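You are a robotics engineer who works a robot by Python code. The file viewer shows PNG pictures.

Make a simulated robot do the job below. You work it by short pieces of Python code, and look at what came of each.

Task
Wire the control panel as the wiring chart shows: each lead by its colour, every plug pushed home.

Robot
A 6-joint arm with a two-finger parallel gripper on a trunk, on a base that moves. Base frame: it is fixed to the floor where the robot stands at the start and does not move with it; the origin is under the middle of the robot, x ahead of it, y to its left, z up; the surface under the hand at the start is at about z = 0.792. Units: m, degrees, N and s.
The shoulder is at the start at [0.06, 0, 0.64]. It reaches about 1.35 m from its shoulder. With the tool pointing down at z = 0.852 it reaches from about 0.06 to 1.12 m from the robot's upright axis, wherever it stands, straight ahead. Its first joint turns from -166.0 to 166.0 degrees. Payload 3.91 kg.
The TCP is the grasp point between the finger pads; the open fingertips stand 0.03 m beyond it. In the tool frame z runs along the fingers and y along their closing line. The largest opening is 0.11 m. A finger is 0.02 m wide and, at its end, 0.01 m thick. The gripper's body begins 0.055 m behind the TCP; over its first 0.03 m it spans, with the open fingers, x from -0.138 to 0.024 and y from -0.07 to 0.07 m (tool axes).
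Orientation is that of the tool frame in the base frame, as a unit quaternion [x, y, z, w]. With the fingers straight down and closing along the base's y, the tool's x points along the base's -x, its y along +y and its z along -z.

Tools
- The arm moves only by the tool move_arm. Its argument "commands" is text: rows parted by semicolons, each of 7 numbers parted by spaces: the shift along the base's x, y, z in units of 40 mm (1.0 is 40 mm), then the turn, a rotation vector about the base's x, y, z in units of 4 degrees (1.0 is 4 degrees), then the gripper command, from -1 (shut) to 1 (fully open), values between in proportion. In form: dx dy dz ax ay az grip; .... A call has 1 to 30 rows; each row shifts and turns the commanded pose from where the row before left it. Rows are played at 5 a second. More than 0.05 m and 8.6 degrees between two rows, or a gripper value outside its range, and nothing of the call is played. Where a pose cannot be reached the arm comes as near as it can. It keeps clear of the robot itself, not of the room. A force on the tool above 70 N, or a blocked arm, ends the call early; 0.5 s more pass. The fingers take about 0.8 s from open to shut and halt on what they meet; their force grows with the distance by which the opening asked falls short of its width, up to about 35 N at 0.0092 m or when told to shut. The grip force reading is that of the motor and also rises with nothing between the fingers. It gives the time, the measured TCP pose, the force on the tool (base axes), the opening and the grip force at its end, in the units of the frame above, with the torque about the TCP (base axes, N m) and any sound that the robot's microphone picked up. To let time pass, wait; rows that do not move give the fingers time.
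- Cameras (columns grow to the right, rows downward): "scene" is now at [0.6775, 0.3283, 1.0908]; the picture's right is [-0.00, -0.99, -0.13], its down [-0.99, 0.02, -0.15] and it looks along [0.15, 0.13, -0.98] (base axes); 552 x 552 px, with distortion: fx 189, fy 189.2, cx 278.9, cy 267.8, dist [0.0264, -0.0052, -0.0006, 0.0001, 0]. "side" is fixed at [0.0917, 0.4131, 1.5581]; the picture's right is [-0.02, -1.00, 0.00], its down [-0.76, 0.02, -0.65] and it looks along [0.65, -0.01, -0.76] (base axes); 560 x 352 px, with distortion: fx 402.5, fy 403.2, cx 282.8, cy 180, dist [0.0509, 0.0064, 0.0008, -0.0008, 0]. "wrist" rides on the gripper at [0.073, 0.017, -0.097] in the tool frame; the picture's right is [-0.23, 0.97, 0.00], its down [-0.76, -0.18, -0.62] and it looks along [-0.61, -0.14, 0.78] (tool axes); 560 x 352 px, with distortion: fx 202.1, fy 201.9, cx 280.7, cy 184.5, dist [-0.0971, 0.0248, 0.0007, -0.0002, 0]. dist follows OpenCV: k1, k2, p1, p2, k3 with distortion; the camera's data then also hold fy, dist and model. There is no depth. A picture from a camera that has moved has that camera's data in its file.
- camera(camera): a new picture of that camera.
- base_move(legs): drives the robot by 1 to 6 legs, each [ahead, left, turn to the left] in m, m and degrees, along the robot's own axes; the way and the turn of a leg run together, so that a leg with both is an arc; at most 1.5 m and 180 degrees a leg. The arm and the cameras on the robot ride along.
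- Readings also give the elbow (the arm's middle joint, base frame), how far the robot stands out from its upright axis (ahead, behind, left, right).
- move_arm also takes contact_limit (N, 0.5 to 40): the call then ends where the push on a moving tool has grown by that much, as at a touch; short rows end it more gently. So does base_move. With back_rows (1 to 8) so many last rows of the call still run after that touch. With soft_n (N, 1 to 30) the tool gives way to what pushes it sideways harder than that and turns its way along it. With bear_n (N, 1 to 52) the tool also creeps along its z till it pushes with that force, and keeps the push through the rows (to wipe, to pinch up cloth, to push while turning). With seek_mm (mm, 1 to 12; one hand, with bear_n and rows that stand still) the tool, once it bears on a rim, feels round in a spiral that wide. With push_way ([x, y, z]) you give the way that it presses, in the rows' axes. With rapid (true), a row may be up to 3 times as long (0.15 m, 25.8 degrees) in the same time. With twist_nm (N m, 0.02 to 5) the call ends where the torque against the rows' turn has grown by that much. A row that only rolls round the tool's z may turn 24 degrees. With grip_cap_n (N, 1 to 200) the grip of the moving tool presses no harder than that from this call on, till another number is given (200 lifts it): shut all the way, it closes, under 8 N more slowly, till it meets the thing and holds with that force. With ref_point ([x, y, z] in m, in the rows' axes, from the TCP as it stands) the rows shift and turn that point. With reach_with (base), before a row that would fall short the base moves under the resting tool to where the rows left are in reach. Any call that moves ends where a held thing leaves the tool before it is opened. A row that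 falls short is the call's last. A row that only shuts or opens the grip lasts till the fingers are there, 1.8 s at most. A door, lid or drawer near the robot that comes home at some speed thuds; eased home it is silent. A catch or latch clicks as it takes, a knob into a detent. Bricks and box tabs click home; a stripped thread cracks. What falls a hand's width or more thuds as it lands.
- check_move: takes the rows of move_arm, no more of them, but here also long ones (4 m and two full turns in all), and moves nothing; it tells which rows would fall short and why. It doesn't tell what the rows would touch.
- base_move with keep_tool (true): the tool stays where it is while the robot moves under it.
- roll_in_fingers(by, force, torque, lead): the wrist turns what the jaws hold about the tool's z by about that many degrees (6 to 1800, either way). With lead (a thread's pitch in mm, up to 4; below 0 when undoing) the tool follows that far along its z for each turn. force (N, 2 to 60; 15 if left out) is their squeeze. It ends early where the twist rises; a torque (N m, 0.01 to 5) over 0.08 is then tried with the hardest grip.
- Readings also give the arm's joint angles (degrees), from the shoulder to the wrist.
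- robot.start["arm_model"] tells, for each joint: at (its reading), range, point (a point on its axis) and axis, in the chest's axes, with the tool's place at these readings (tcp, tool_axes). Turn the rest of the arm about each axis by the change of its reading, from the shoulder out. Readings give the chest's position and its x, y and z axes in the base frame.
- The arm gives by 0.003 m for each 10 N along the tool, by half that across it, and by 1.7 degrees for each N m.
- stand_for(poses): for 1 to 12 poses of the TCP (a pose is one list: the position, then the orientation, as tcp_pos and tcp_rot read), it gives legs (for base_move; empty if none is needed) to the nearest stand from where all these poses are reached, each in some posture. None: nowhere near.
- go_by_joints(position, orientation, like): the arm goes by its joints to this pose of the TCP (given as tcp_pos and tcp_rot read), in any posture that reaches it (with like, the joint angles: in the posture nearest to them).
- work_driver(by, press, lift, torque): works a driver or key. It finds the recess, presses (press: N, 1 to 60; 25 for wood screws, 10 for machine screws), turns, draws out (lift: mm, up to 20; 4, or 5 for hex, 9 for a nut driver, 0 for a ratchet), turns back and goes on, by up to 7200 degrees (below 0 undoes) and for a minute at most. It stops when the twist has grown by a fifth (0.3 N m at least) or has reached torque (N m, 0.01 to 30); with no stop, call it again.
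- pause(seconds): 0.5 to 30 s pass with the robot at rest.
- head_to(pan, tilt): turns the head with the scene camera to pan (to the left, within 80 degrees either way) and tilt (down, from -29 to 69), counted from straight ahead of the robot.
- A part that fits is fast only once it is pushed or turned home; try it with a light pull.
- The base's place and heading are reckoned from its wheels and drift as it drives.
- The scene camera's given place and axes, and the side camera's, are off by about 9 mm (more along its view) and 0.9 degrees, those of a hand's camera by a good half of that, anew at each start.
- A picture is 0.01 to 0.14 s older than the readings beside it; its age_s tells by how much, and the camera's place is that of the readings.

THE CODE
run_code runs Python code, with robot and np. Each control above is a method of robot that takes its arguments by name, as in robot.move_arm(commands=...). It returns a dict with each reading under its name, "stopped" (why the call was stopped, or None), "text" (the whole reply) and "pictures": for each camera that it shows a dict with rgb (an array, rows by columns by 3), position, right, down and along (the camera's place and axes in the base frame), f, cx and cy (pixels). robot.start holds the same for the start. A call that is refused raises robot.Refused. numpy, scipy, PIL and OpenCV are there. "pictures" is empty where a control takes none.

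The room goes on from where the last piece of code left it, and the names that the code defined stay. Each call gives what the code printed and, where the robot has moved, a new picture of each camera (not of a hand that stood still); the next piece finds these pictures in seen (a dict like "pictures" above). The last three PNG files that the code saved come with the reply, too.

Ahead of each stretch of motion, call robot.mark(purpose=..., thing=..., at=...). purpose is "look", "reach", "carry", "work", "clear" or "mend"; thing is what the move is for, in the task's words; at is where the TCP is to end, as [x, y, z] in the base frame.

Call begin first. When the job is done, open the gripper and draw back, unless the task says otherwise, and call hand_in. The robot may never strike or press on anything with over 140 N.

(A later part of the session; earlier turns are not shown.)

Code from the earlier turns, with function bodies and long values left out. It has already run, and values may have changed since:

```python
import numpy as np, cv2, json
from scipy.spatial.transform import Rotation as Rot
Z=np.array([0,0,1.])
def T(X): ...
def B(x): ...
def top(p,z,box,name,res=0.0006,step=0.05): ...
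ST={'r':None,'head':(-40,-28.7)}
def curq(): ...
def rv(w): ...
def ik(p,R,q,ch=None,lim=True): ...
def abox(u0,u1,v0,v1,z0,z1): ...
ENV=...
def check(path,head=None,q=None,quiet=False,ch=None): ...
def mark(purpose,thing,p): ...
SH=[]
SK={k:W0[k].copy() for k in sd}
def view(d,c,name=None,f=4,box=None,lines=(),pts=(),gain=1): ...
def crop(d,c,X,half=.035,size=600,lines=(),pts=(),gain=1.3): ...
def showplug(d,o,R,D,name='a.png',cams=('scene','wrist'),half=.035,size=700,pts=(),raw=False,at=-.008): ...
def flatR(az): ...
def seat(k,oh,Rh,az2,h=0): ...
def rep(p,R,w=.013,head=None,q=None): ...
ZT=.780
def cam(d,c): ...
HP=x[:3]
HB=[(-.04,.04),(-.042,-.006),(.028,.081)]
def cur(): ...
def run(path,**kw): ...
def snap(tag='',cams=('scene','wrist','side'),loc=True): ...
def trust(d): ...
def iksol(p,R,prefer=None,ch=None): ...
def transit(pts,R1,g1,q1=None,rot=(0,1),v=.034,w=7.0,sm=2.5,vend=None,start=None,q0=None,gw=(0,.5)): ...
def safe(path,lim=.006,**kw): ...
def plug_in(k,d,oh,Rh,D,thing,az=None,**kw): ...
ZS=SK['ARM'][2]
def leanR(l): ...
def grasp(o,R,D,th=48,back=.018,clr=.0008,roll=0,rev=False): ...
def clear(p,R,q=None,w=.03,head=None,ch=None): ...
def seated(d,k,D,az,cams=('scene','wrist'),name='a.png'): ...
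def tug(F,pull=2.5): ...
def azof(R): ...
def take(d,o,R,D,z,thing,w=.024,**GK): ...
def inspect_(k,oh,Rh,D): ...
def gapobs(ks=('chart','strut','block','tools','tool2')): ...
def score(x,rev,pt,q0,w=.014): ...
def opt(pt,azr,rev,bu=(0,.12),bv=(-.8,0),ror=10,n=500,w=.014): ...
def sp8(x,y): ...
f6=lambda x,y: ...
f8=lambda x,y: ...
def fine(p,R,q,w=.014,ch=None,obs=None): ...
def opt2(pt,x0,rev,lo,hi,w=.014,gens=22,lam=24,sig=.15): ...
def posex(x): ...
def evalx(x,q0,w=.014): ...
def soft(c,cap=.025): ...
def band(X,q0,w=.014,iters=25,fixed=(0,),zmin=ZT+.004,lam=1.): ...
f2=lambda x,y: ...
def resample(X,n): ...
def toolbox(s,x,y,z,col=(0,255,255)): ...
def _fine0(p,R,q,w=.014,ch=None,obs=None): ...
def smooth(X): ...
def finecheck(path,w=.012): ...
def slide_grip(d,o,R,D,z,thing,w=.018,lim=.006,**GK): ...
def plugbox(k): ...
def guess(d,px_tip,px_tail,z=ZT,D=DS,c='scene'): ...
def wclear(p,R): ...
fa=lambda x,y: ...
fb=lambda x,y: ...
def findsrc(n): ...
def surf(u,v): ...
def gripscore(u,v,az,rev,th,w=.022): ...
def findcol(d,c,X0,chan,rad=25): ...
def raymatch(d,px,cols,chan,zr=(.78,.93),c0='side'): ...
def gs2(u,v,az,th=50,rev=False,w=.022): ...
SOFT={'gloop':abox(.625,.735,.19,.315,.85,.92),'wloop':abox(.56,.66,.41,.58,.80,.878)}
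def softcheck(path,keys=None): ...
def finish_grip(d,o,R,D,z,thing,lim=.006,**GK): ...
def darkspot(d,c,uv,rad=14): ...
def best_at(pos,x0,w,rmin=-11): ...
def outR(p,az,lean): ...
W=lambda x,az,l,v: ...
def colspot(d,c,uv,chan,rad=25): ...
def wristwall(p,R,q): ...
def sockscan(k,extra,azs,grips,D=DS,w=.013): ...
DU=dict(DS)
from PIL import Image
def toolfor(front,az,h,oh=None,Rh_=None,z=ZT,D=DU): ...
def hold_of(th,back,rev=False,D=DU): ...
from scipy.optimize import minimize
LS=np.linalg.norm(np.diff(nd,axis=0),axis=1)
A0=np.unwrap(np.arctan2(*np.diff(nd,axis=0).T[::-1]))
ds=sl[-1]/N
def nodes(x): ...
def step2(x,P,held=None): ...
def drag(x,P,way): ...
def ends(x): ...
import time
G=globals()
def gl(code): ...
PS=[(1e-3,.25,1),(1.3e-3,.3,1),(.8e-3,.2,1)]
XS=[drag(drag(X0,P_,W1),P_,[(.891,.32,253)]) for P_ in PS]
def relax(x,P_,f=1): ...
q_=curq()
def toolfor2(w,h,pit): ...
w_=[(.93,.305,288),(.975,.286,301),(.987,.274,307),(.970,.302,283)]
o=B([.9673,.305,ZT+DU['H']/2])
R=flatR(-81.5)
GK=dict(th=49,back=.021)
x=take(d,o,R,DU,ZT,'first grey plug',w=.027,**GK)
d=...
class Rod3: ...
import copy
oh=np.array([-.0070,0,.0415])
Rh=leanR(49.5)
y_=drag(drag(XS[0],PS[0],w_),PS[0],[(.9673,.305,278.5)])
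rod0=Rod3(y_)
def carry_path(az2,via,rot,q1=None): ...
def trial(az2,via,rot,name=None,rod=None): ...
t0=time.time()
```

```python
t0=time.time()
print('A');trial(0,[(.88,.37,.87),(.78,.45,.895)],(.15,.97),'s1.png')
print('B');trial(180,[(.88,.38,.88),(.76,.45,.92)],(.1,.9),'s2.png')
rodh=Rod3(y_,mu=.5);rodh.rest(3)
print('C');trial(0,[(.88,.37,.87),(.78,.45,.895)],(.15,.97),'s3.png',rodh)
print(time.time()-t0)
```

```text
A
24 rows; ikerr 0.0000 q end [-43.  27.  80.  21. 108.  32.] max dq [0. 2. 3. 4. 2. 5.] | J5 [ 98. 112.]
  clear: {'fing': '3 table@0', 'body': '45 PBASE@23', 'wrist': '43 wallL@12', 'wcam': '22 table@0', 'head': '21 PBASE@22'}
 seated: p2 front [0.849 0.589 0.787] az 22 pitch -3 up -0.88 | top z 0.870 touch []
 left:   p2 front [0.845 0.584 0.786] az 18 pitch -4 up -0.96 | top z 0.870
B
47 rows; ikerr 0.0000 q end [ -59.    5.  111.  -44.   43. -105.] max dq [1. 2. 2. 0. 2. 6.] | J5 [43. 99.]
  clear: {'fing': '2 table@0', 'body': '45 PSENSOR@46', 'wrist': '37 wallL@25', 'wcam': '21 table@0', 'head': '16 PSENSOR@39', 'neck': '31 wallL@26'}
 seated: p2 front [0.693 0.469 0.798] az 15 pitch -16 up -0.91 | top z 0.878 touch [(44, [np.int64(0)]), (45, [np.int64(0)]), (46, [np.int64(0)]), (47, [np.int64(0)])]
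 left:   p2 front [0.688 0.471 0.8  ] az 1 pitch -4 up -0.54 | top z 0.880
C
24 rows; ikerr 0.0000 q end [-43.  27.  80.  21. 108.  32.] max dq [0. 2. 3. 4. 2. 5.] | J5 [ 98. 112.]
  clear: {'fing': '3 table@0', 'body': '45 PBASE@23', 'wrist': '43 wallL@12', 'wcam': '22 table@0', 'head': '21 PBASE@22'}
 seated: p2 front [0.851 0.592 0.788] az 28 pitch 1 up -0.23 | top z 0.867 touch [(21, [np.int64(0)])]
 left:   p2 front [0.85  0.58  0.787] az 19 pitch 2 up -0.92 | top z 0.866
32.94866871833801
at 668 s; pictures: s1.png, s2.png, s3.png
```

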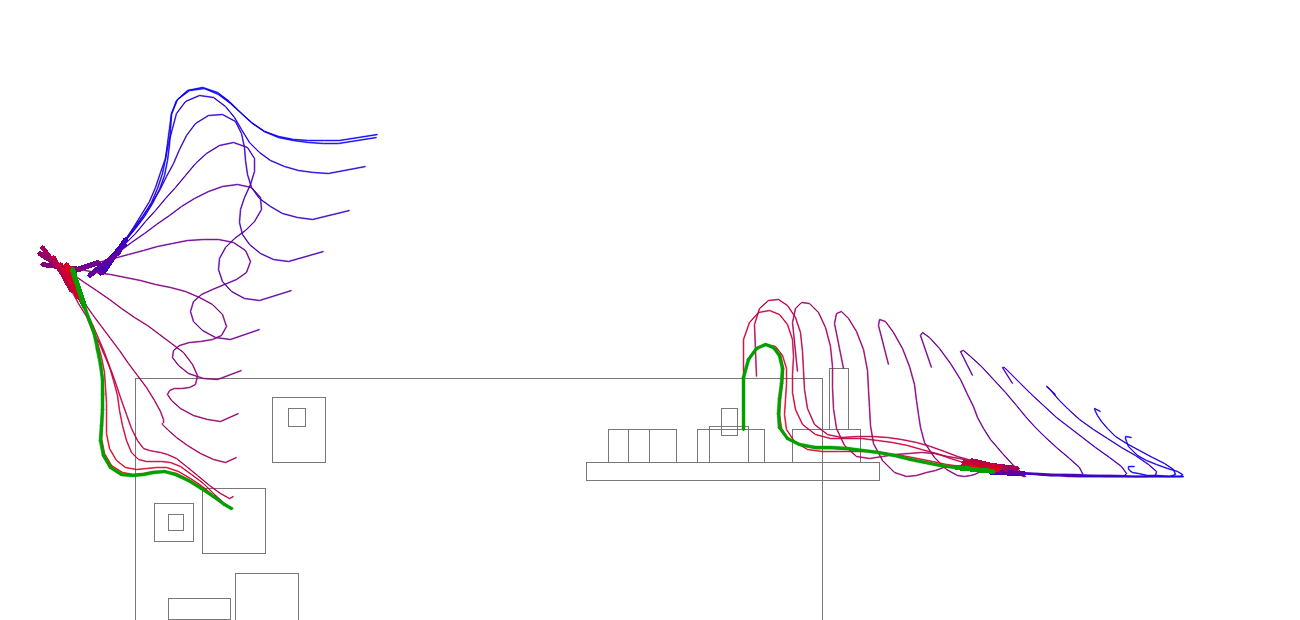

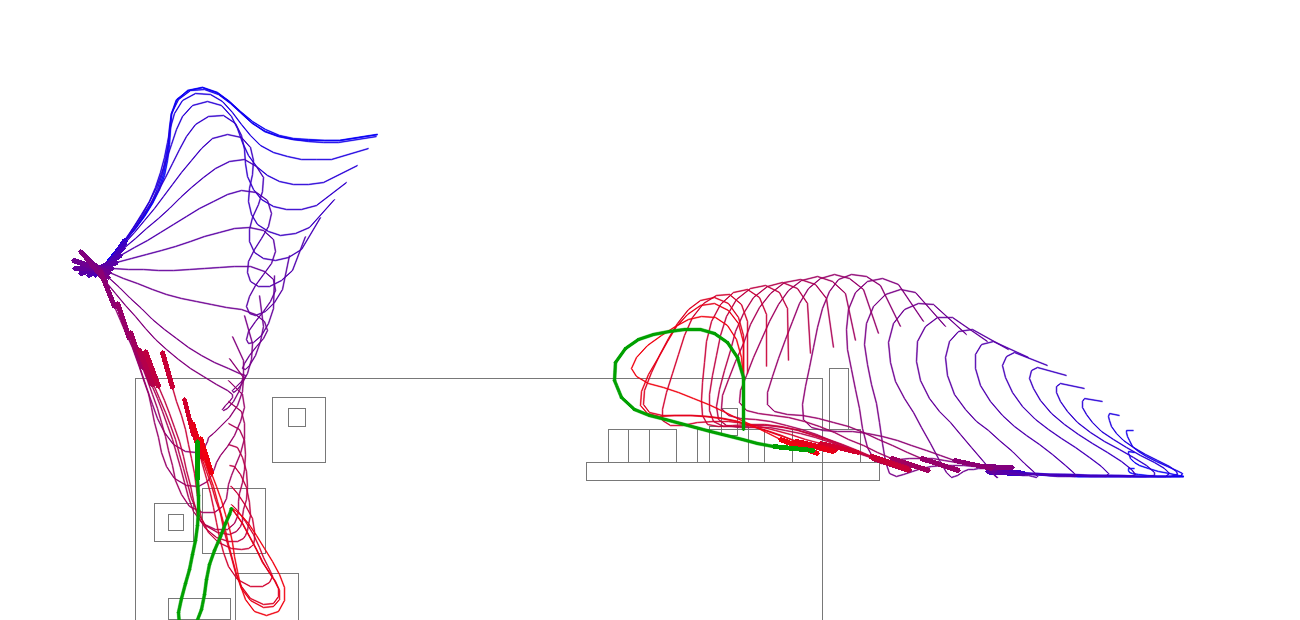

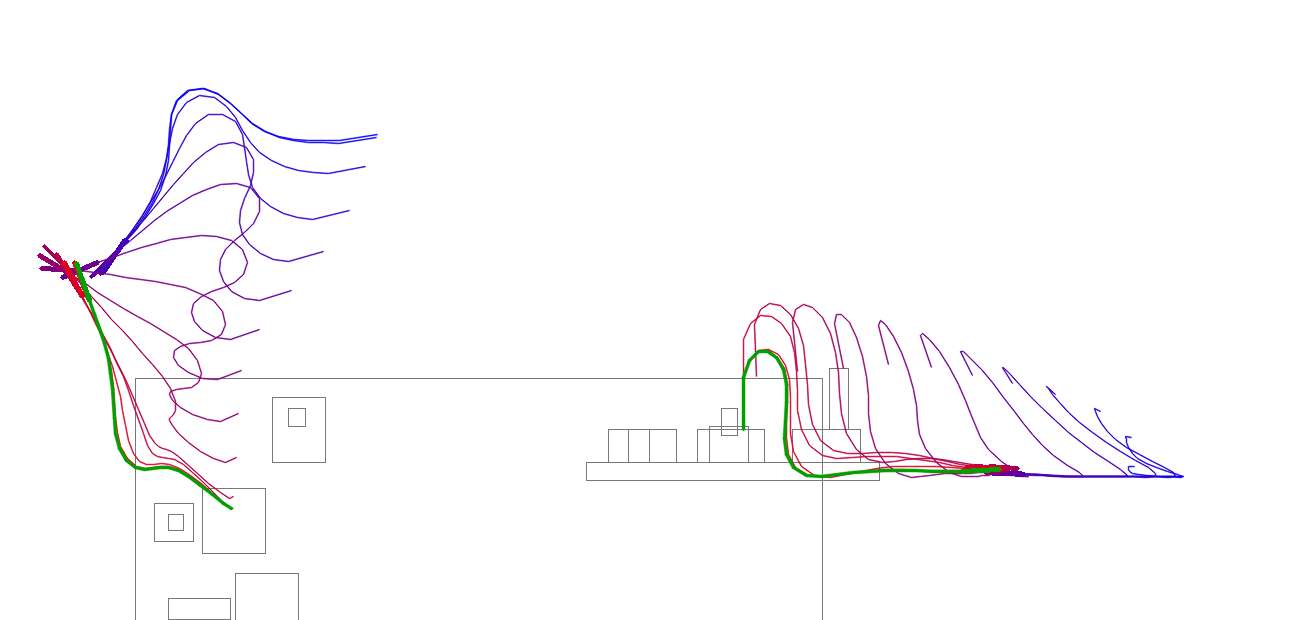

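```python
ENV['PCAMERA']=abox(.619,.637,.43,.45,ZS,ZS+.06)
for u_,v_ in [(.85,.585),(.85,.57),(.83,.56),(.80,.55)]:
    row=[]
    for az_ in (0,10,20,30,40):
        pg,Rg=grasp(B([u_,v_,ZT+DU['H']/2]),flatR(az_),DU,th=38,back=.02);so=iksol(pg,Rg,q_)
        if not so:row.append('  --  ');continue
        cl=clear(pg,Rg,so[0],.026);m=min((x_,k_,n_) for k_,(x_,n_) in cl.items() if k_ not in('fing',));row.append('%d: %2.0f %s %s'%(az_,m[0]*1000,m[1],m[2]))
    print(u_,v_,row)
del ENV['PCAMERA']
t0=time.time()
print('D');trial(0,[(.90,.345,.87),(.80,.39,.915),(.74,.44,.915)],(.2,.97),'s1.png')
print('E');trial(0,[(.88,.37,.88),(.78,.45,.91)],(.15,.95),'s2.png')
print('F');trial(0,[(.86,.37,.85),(.78,.45,.885)],(.3,1.),'s3.png')
print(time.time()-t0)
```

```text
0.85 0.585 ['0: -22 body wallL', '10: -13 body wallL', '20: -3 body wallL', '30:  1 head wallL', '40:  3 head wallL']
0.85 0.57 ['0: -7 body wallL', '10:  2 body wallL', '20: 12 body wallL', '30: 16 head wallL', '40: 18 head wallL']
0.83 0.56 ['0:  3 body wallL', '10: 12 body wallL', '20: 22 body wallL', '30: 26 head wallL', '40: 28 head wallL']
0.8 0.55 ['0: 13 body wallL', '10: 22 body wallL', '20: 13 wcam lens', '30: 17 wcam lens', '40: 12 wcam PCAMERA']
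D
25 rows; ikerr 0.0000 q end [-43.  27.  80.  21. 108.  32.] max dq [0. 2. 3. 4. 2. 5.] | J5 [ 98. 112.]
  clear: {'fing': '3 table@0', 'body': '45 PBASE@24', 'wcam': '22 table@0', 'head': '21 PBASE@23'}
 seated: p2 front [0.862 0.559 0.785] az 13 pitch -5 up -0.98 | top z 0.871 touch [(22, [np.int64(0)]), (23, [np.int64(0)]), (24, [np.int64(0)])]
 left:   p2 front [0.857 0.556 0.785] az 10 pitch -4 up -0.98 | top z 0.871
E
24 rows; ikerr 0.0000 q end [-43.  27.  80.  21. 108.  32.] max dq [0. 2. 3. 4. 2. 5.] | J5 [ 98. 114.]
  clear: {'fing': '3 table@0', 'body': '45 PBASE@23', 'wrist': '45 wallL@12', 'wcam': '22 table@0', 'head': '21 PBASE@22'}
 seated: p2 front [0.854 0.579 0.786] az 19 pitch -4 up -0.94 | top z 0.871 touch []
 left:   p2 front [0.849 0.575 0.785] az 16 pitch -4 up -0.97 | top z 0.871
F
27 rows; ikerr 0.0000 q end [-43.  27.  80.  21. 108.  32.] max dq [1. 2. 3. 4. 2. 5.] | J5 [ 98. 110.]
  clear: {'fing': '3 table@0', 'body': '45 PBASE@26', 'wrist': '23 wallL@14', 'wcam': '22 table@0', 'head': '20 PBASE@25', 'fore': '37 wallL@14'}
 seated: p2 front [0.848 0.59  0.787] az 23 pitch -3 up -0.86 | top z 0.870 touch []
 left:   p2 front [0.844 0.585 0.786] az 18 pitch -4 up -0.96 | top z 0.870
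31.22469401359558
at 668 s; pictures: s1.png, s2.png, s3.png
```

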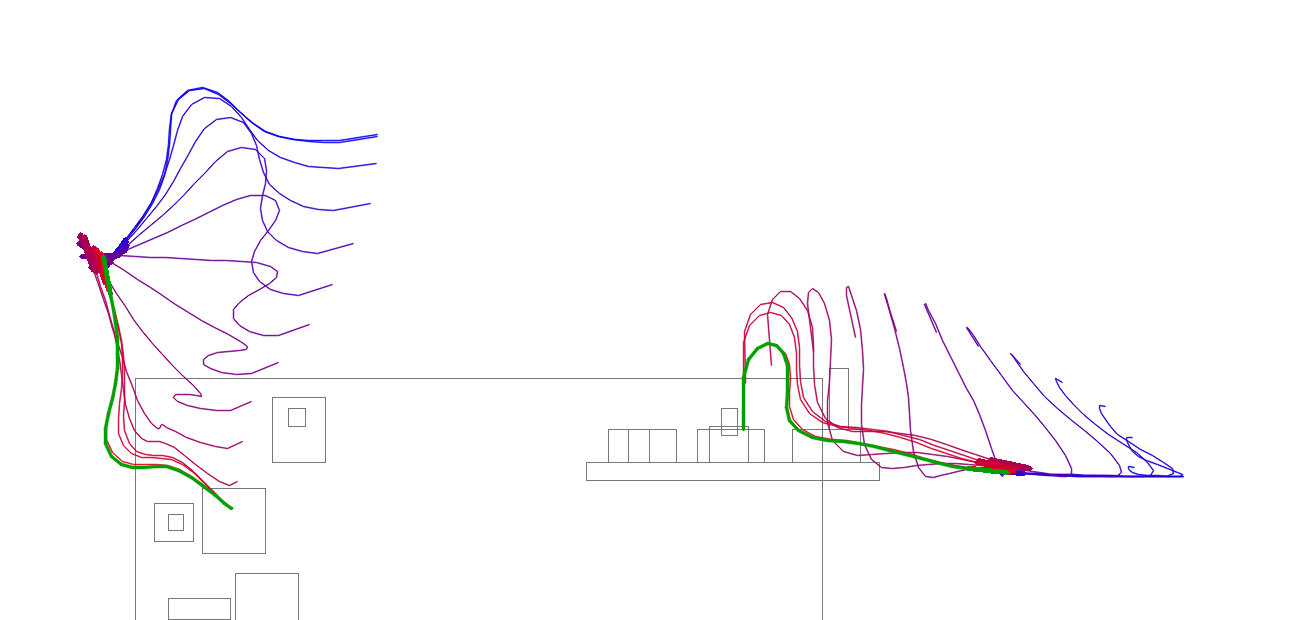

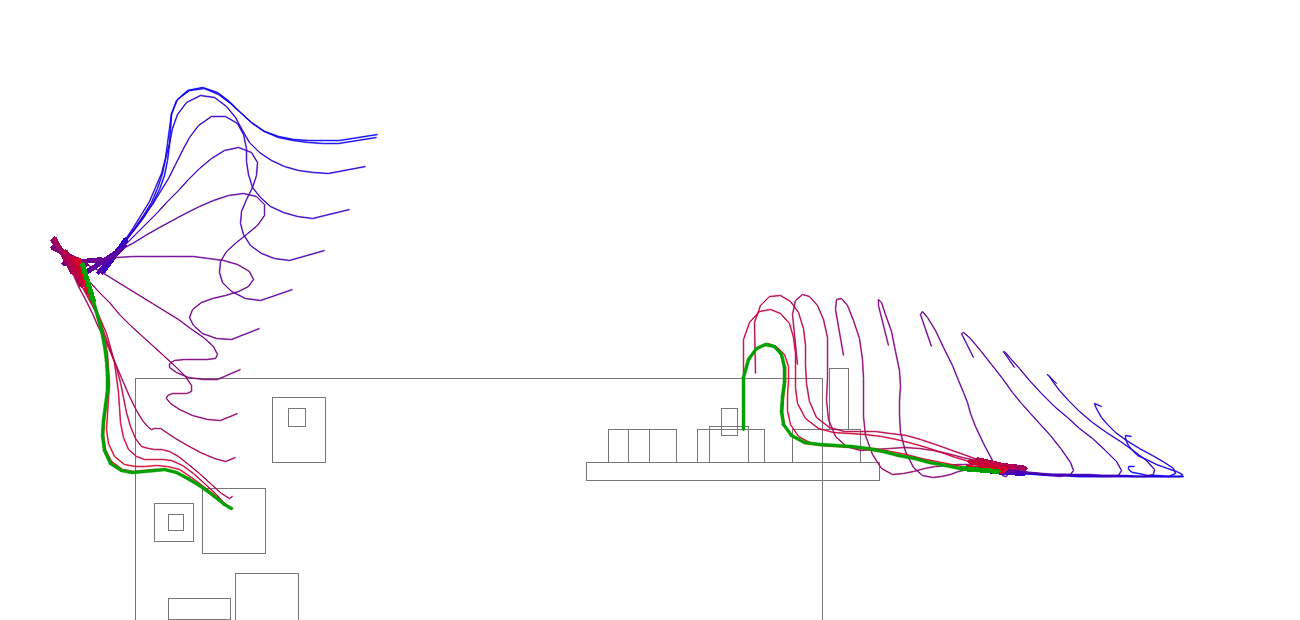

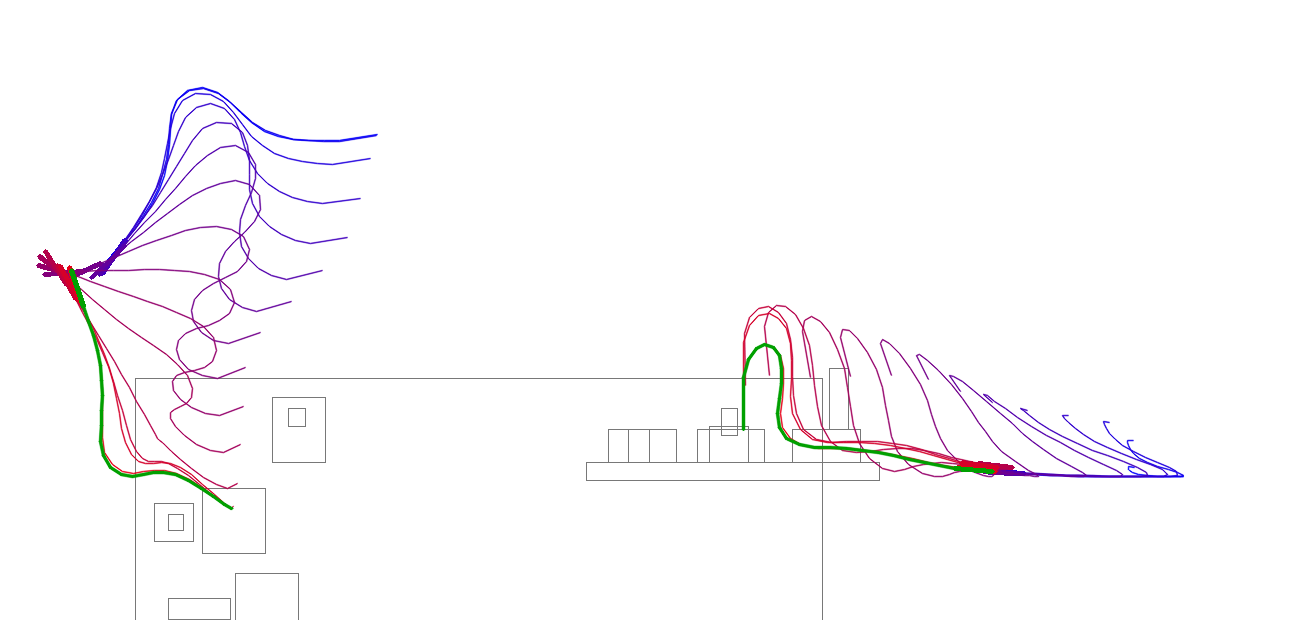

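```python
t0=time.time()
rods=[rod0,rodh,Rod3(y_,mu=1.1)];rods[2].rest(3)
viaG=[(.90,.33,.87),(.81,.365,.915),(.74,.43,.915)]
for i,rd in enumerate(rods):
    print('G',i);trial(0,viaG,(.2,.97),'s%d.png'%(i+1),rd)
print(time.time()-t0)
```

```text
G 0
25 rows; ikerr 0.0000 q end [-43.  27.  80.  21. 108.  32.] max dq [0. 2. 3. 4. 2. 5.] | J5 [ 98. 112.]
  clear: {'fing': '3 table@0', 'body': '45 PBASE@24', 'wcam': '22 table@0', 'head': '21 PBASE@23'}
 seated: p2 front [0.863 0.556 0.785] az 12 pitch -5 up -0.99 | top z 0.871 touch [(22, [np.int64(0)]), (23, [np.int64(0)]), (24, [np.int64(0)])]
 left:   p2 front [0.858 0.553 0.785] az 10 pitch -5 up -0.99 | top z 0.871
G 1
25 rows; ikerr 0.0000 q end [-43.  27.  80.  21. 108.  32.] max dq [0. 2. 3. 4. 2. 5.] | J5 [ 98. 112.]
  clear: {'fing': '3 table@0', 'body': '45 PBASE@24', 'wcam': '22 table@0', 'head': '21 PBASE@23'}
 seated: p2 front [0.866 0.56  0.788] az 20 pitch 1 up -0.25 | top z 0.869 touch [(22, [np.int64(0)]), (23, [np.int64(0)]), (24, [np.int64(0)]), (25, [np.int64(0)])]
 left:   p2 front [0.863 0.549 0.787] az 10 pitch 2 up -0.93 | top z 0.866
G 2
25 rows; ikerr 0.0000 q end [-43.  27.  80.  21. 108.  32.] max dq [0. 2. 3. 4. 2. 5.] | J5 [ 98. 112.]
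  clear: {'fing': '3 table@0', 'body': '45 PBASE@24', 'wcam': '22 table@0', 'head': '21 PBASE@23'}
 seated: p2 front [0.853 0.553 0.785] az 11 pitch -18 up -0.95 | top z 0.878 touch []
 left:   p2 front [0.848 0.55  0.785] az 8 pitch -17 up -0.95 | top z 0.877
31.544488668441772
at 668 s; pictures: s1.png, s2.png, s3.png
```

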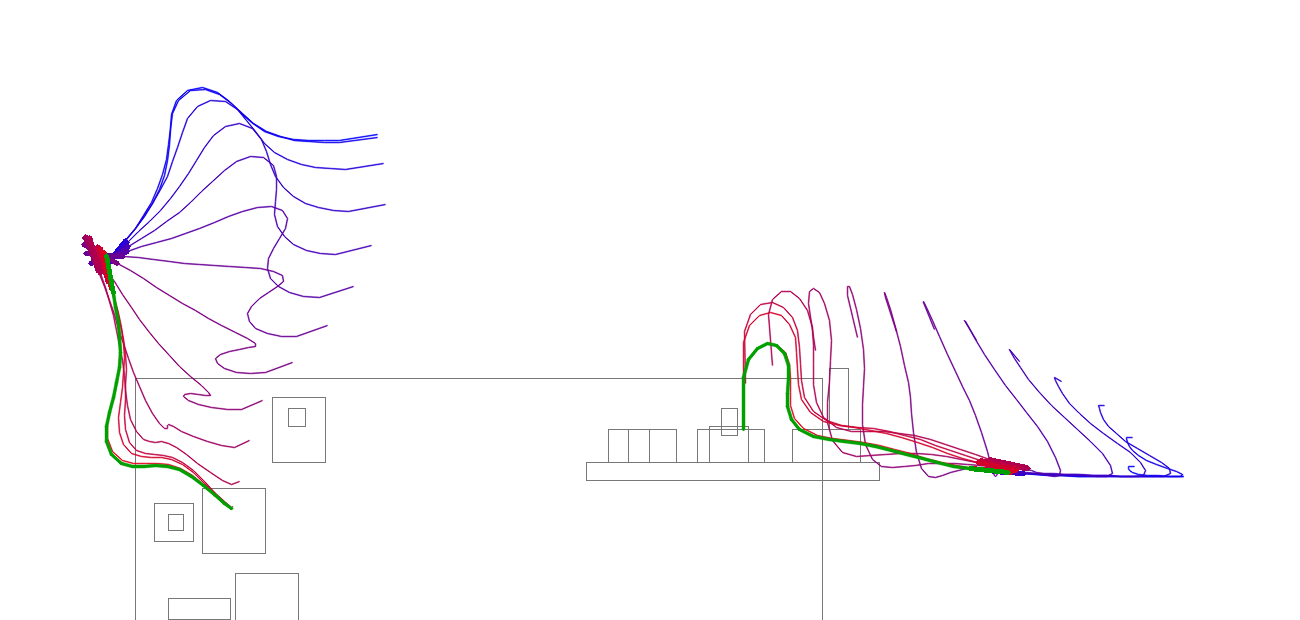

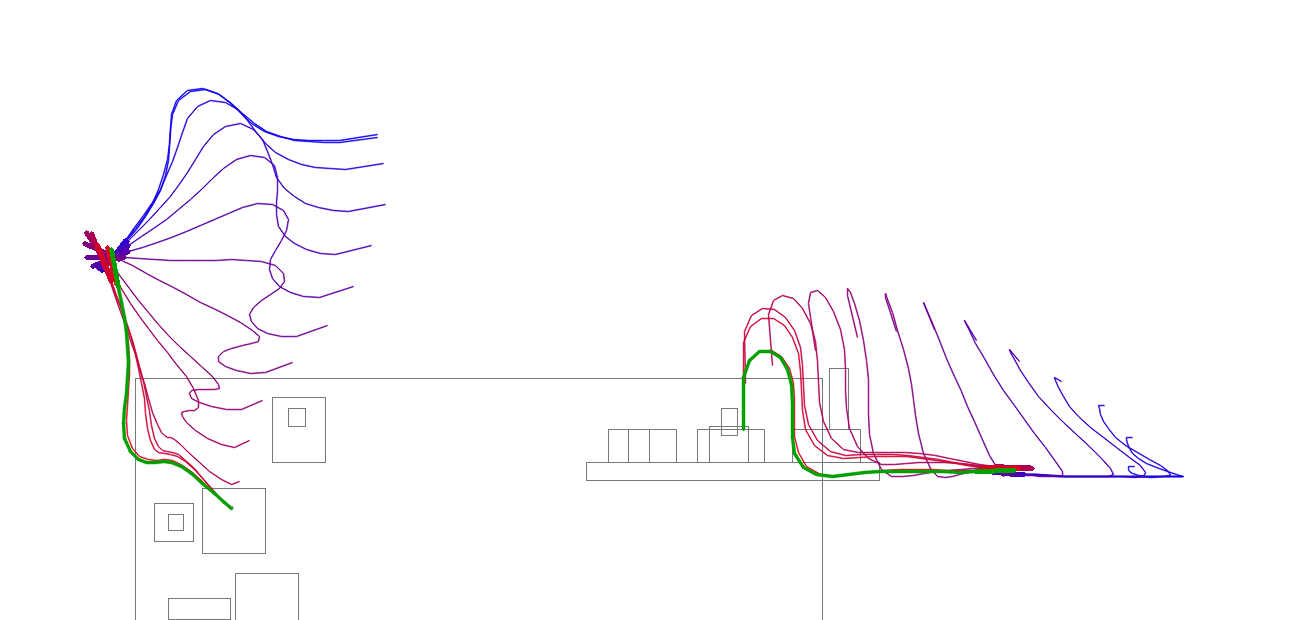

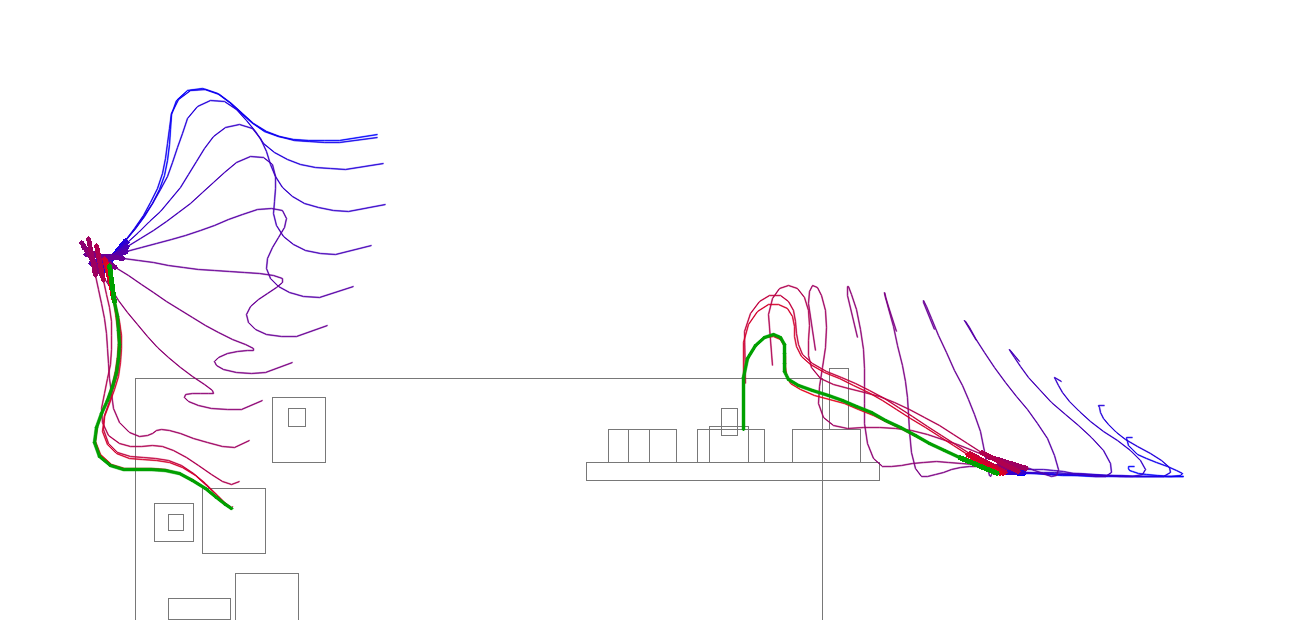

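```python
view(SH[151],'side','t1.png',8,(215,175,315,245),gain=1.2)
view(SH[153],'wrist','t2.png',8,(0,180,140,300),gain=1.2)
ENV['oarch']=abox(.69,.73,.30,.385,ZS,.885)
path,ps,Rs=carry_path(0,viaG,(.2,.97));q=curq()
for i,(p_,R_,g_) in enumerate(path):
    q,e=ik(p_,R_,q);cl=clear(p_,R_,q,.017);print(i,np.round(T(p_),3),{k_:round(x_*1000) for k_,(x_,n_) in cl.items() if n_=='oarch' and x_<.05})
print({k_:(round(x_*1000),n_) for k_,(x_,n_) in clear(ps,Rs,None,.017).items()})
del ENV['oarch']
```

```text
0 [0.962 0.343 0.811] {}
1 [0.962 0.343 0.818] {}
2 [0.96  0.342 0.83 ] {}
3 [0.951 0.34  0.842] {}
4 [0.936 0.337 0.851] {}
5 [0.918 0.334 0.861] {}
6 [0.9   0.333 0.87 ] {}
7 [0.883 0.337 0.879] {}
8 [0.865 0.343 0.887] {}
9 [0.848 0.35  0.896] {}
10 [0.831 0.357 0.905] {}
11 [0.814 0.365 0.911] {}
12 [0.798 0.377 0.915] {'fing': 43}
13 [0.783 0.39  0.915] {'fing': 28}
14 [0.768 0.404 0.915] {'fing': 17}
15 [0.753 0.418 0.915] {'fing': 16}
16 [0.737 0.427 0.913] {'fing': 15}
17 [0.721 0.432 0.909] {'fing': 19}
18 [0.704 0.434 0.904] {'fing': 22}
19 [0.687 0.436 0.899] {'fing': 27, 'head': 42}
20 [0.67  0.437 0.894] {'fing': 31, 'head': 25}
21 [0.657 0.439 0.888] {'fing': 35, 'body': 38, 'head': 13}
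22 [0.65  0.44  0.881] {'fing': 36, 'body': 25, 'head': 13}
23 [0.649 0.44  0.875] {'body': 17, 'head': 14}
24 [0.649 0.44  0.873] {'body': 14, 'head': 14}
{'fing': (7, 'cam'), 'body': (-6, 'oarch'), 'flange': (41, 'oarch'), 'wrist': (82, 'oarch'), 'wcam': (110, 'oarch'), 'head': (14, 'oarch'), 'neck': (64, 'oarch')}
at 668 s; pictures: t1.png, t2.png
```

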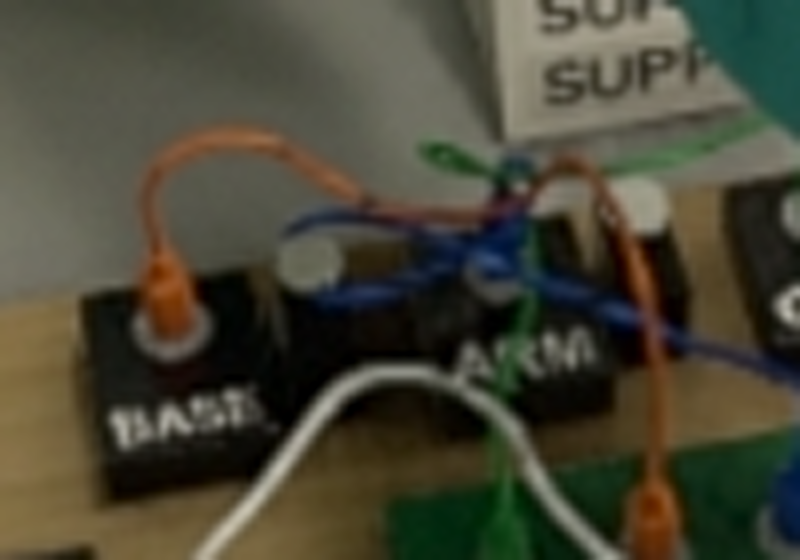

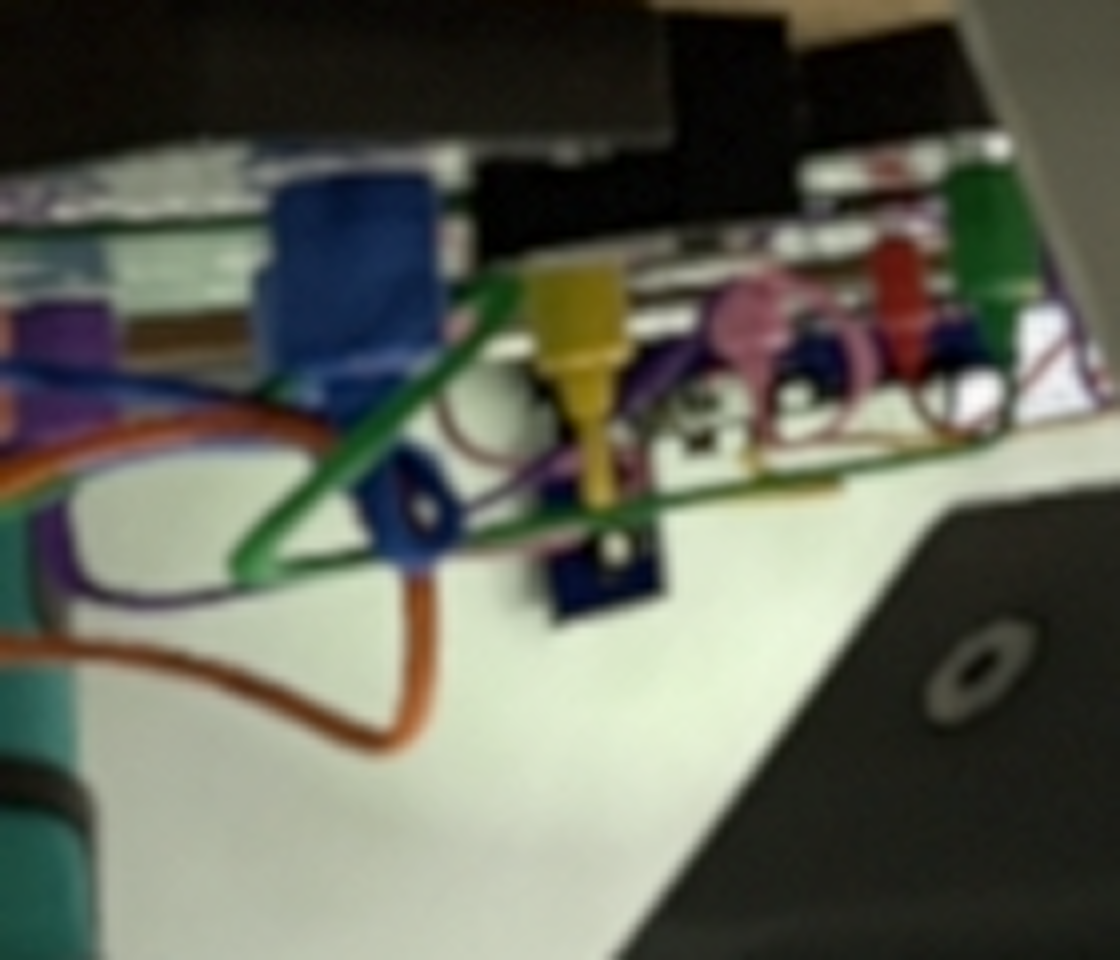

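```python
trust(d);path,ps,Rs=carry_path(0,viaG,(.2,.97))
if safe(path,.01):
    mark('carry','first grey plug',path[-1][0]);r=run(path+[path[-1]]);d,o2,R2=inspect_('CAMERA',oh,Rh,DU);print(d['t'])
```

```text
25 rows; ikerr 0.0000 q end [-43.  27.  80.  21. 108.  32.] max dq [0. 2. 3. 4. 2. 5.] | J5 [ 98. 112.]
  clear: {'fing': '3 table@0', 'body': '45 PBASE@24', 'wcam': '22 table@0', 'head': '21 PBASE@23'}
t 673.1 tcpT [0.6476 0.4387 0.8736] F(T) [-0.6  0.  -0.5] tq [-0.03, -0.01, 0.01] w 0.0169 gf 35.1 stop: None
snap 155 above CAMERA
 t [-0.11  1.53  1.65 -0.21] n 197 res 0.20
 rings 1 + 1 bad 0 shift [ 0.6 -0.2 -0.4 -0.1 -0.1  0.3] res 0.1
 est-cmd (table) mm [-1.  -1.1  0.5] deg [-0.23  0.25  0.21]
 edge fit: moved mm [ 0.9 -0.1  0.2] deg [ 0.1 -2.2 -0.1] +- [0.  0.1 0.2] [0.7 0.6 0.2] {'scene': 153, 'wrist': 25} res 0.19 {}
 in hand [-7.8 -0.1 42.1] lean 47.3 side -0.1 roll -0.1 tip [-13.9  -0.1  48.7]
tip-socket [-0.6218 -1.4373 13.7145] prior tip [-12.8   0.   48.3]
[-0.0009  0.0018  0.0014]
at 673 s; pictures: scene, wrist, side, a.png
```

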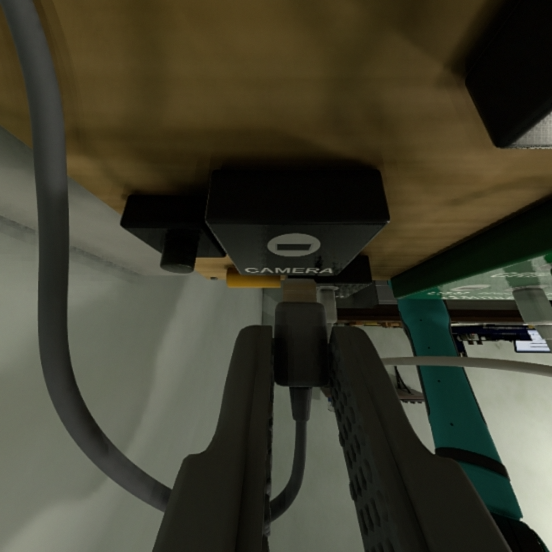

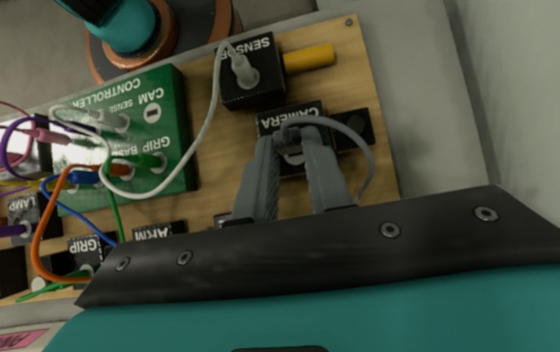

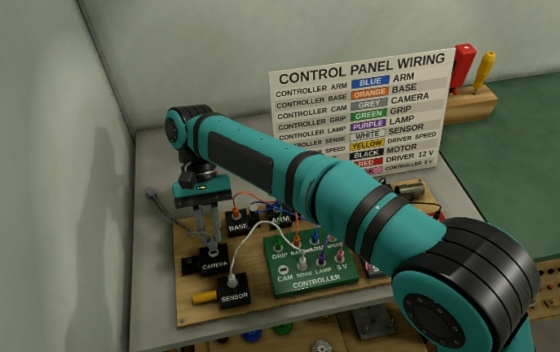

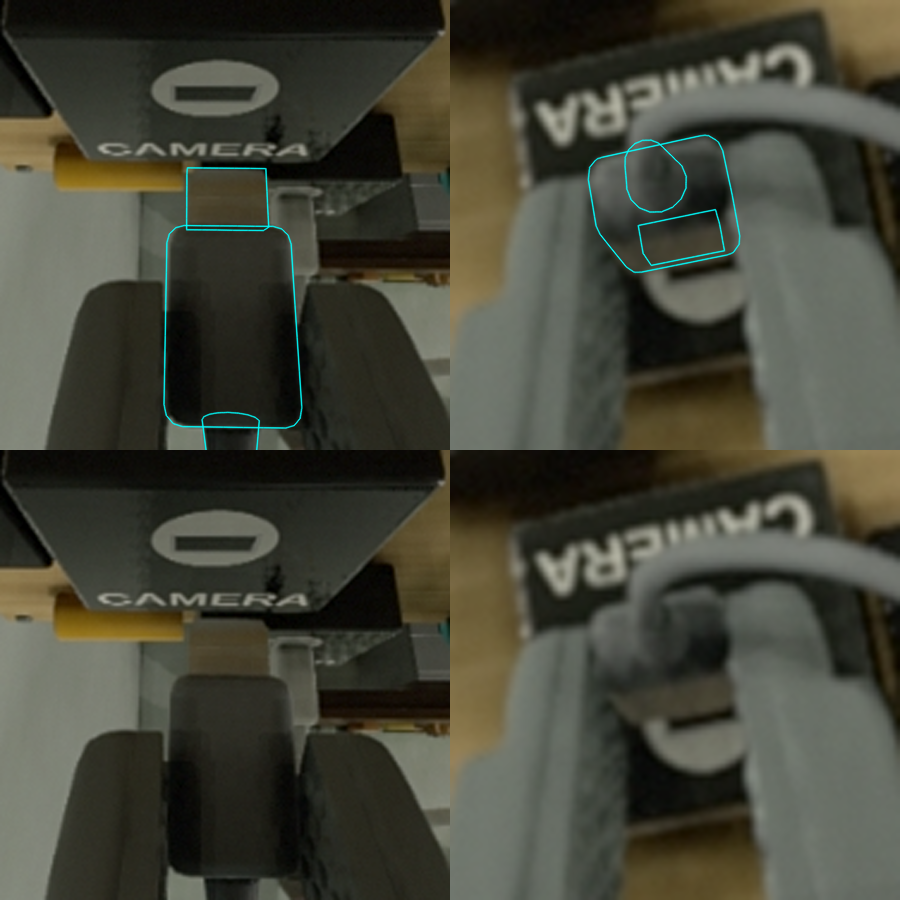

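```python
print(findsrc('aim'));print(findsrc('report'))
def slotlines(k,az=0,w=.0128,h=.0053,r=.009):
    a_=B([np.cos(np.radians(az)),np.sin(np.radians(az)),0]);b_=np.cross(Z,a_);c_=SK[k]
    rect=[c_+i*h/2*a_+j*w/2*b_ for i,j in((1,1),(1,-1),(-1,-1),(-1,1),(1,1))];ring=[c_+r*(np.cos(t_)*a_+np.sin(t_)*b_) for t_ in np.linspace(0,2*np.pi,40)]
    return [(rect,(255,0,0)),(ring,(0,255,0))]
a=crop(d,'scene',SK['CAMERA'],.016,700,slotlines('CAMERA'));b=crop(d,'scene',SK['CAMERA'],.016,700);Image.fromarray(np.hstack([a,b])).save('t1.png')
c_=T(SK['CAMERA']);print(c_)
top(cam(d,'scene'),c_[2],(c_[0]-.015,c_[0]+.015,c_[1]-.015,c_[1]+.015),'t2.png',res=.00004,step=.005)
a=crop(d,'wrist',SK['CAMERA'],.02,700,slotlines('CAMERA'));b=crop(d,'wrist',SK['cCAM'],.02,700,slotlines('cCAM'));Image.fromarray(np.hstack([a,b])).save('t3.png')
```

```text
(47, 'def aim(k,d,oh,Rh,az=None):\n    """pose that stands the plug upright in socket k, turned as it is now (or to az)"""\n    R_=d[\'R\']@Rh;c=T(R_[:,2]);az=np.degrees(np.arctan2(c[1],c[0])) if az is None else az\n    return seat(k,oh,Rh,az)\n')
(47, "def report(r):\n    k,oh,D,ps=ST['seat'];F=mf(r);h=(meas()[0]+meas()[1]@oh-SK[k])[2];print('   F',np.round(F,1),'front h %.1f'%(h*1000),heard(r));return F,h,bool(heard(r))\n")
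[0.6273 0.4397 0.8137]
at 673 s; pictures: t1.png, t2.png, t3.png
```

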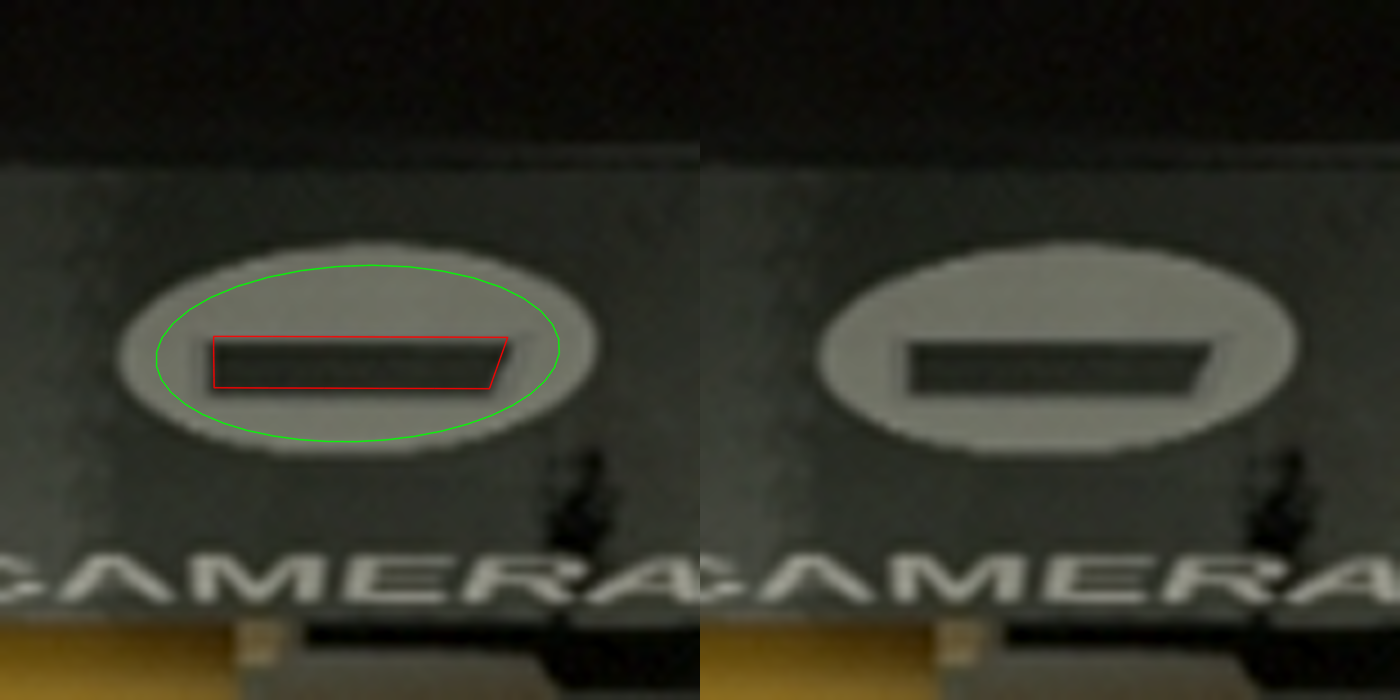

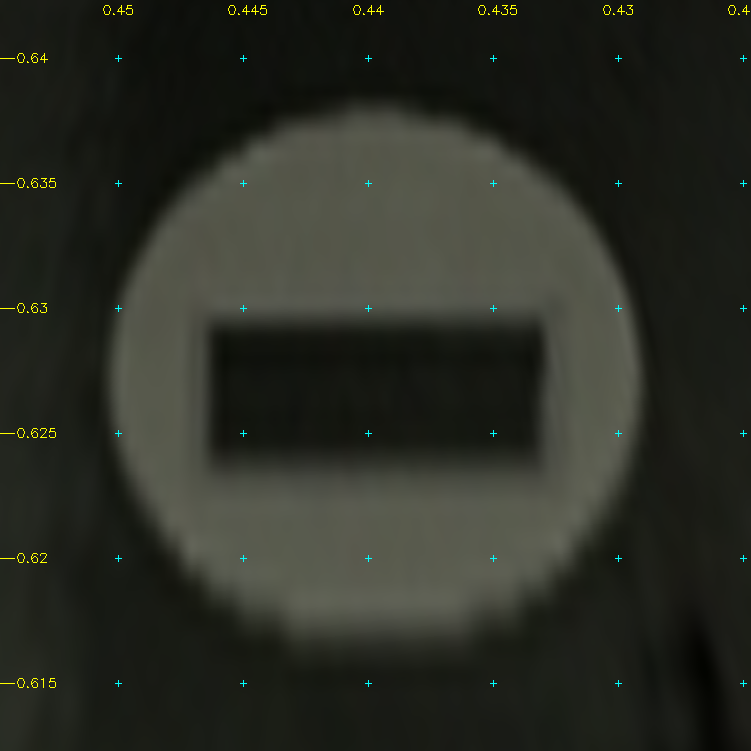

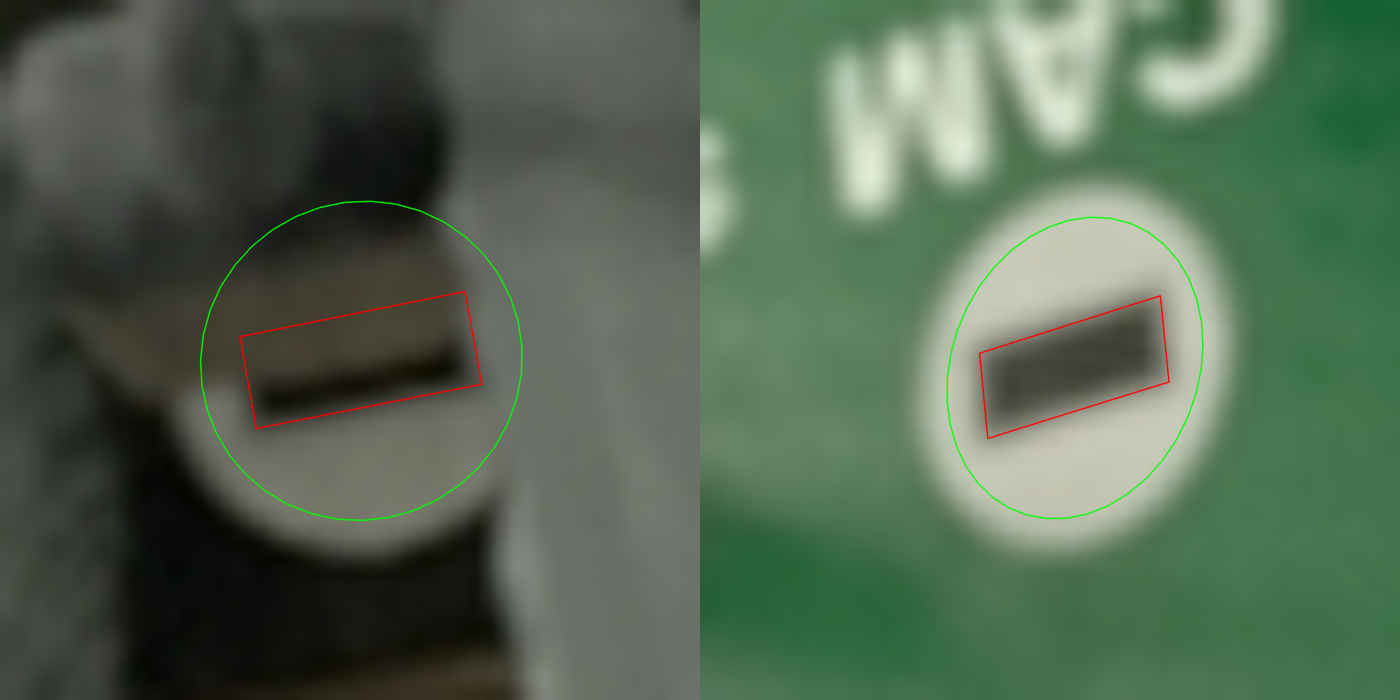

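```python
Rh=leanR(48.7);oh=np.array([-.0136,-.0001,.0488])-Rh[:,0]*DU['Lp']
ps,Rs=seat('CAMERA',oh,Rh,0);rep(ps-.002*Z,Rs,.026);rep(ps-.03*Rs[:,2]+.025*Z,Rs,.026)
ok=plug_in('CAMERA',d,oh,Rh,DU,'first grey plug',az=0,w=.026,back=.03,up=.025);print(ok)
if ok:d=SH[-1]
```

```text
q [-43.  28.  81.  21. 106.  31.] err 0.0000 {'fing': '5 cam', 'body': '20 PBASE', 'head': '14 baseb'}
 q [-42.  29.  75.  22. 112.  33.] err 0.0000 {'fing': '50 PBASE', 'head': '45 PBASE'}
shift [  1.3   1.2 -23. ]
t 674.8 tcpT [0.6498 0.4407 0.8569] F(T) [-0.4  0.8  5.5] tq [-0.01, 0.2, -0.06] w 0.0169 gf 34.9 stop: None
    mean force: [-1.01, 0.95, 6.0]
   F [-0.8  1.1  6. ] front h 6.6 []
t 676.5 tcpT [0.6499 0.4403 0.8508] F(T) [-5.5 -1.7 15.9] tq [-0.12, 0.54, 0.02] w 0.0168 gf 35.0 stop: None
    mean force: [-5.57, -2.06, 15.22]
    heard: snap
   F [-5.9 -0.9 15.2] front h 0.8 ['heard: snap']
t 677.6 tcpT [0.6493 0.4401 0.8511] F(T) [-1.   2.1 -2.2] tq [0.05, 0.07, -0.02] w 0.0168 gf 35.2 stop: None
    mean force: [-1.99, 0.01, -0.3]
   pull [-1.9  0.4 -0.3] rose 0.3 []
t 678.5 tcpT [0.648  0.4395 0.8508] F(T) [-0.9  1.  -1.7] tq [0.09, 0.01, -0.04] w 0.0168 gf 34.8 stop: None
    mean force: [-1.37, 0.96, -1.14]
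   pull [-1.2  1.2 -1.1] rose -0.3 []
no hold felt
False
at 679 s; pictures: scene, wrist, side
```

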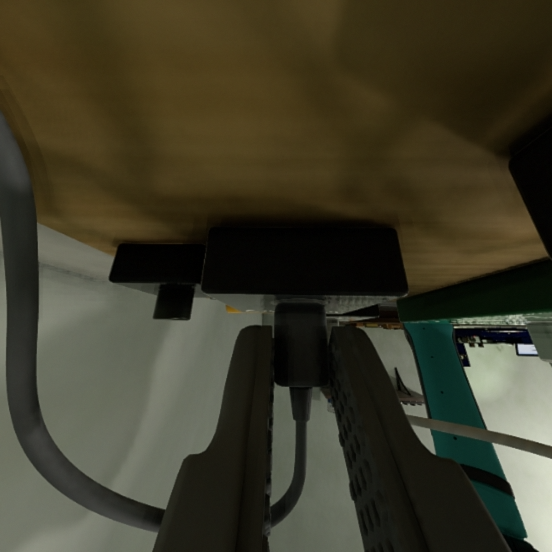

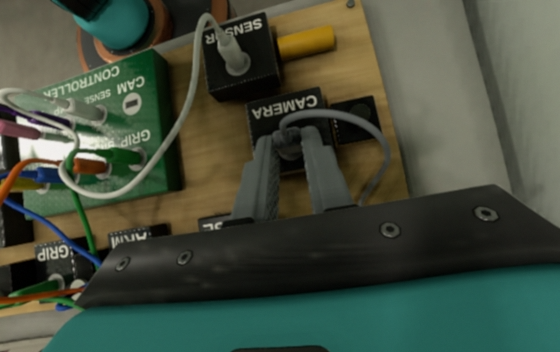

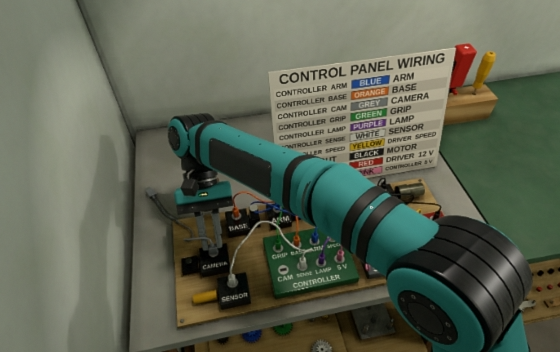

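```python
F=tug(ST['F'],3.);ST['F']=F
d=snap('CAMERA pulled');o3,R3=seated(d,'CAMERA',DU,0);showplug(d,o3,R3,DU,size=450,raw=True,at=-.008)
```

```text
t 679.4 tcpT [0.6479 0.4398 0.8509] F(T) [-0.3 -1.4 -5.2] tq [-0.02, -0.08, 0.08] w 0.0168 gf 34.7 stop: None
    mean force: [-0.02, -1.75, -4.84]
   pull [-0.4 -1.7 -4.8] rose 0.1 []
snap 156 CAMERA pulled
 t [-0.2   1.64  1.65 -0.05] n 198 res 0.17
 rings 0 + 1 bad 0 shift [ 0.7  0.  -0.3  0.2 -0.2  0.4] res 0.2
 est-cmd (table) mm [ 0.8 -0.7 -1.6] deg [ 0.15 -0.2   0.17]
 edge fit: moved mm [-0.2 -0.3 -1. ] deg [ 1.6 -0.2  0.1] +- [0.  0.1 0.2] [1.2 0.7 0.2] {'scene': 101, 'wrist': 17} res 0.16 {}
CAMERA front face over the socket, mm [-1.  -0.3  0.2]
at 679 s; pictures: scene, wrist, side, a.png
```

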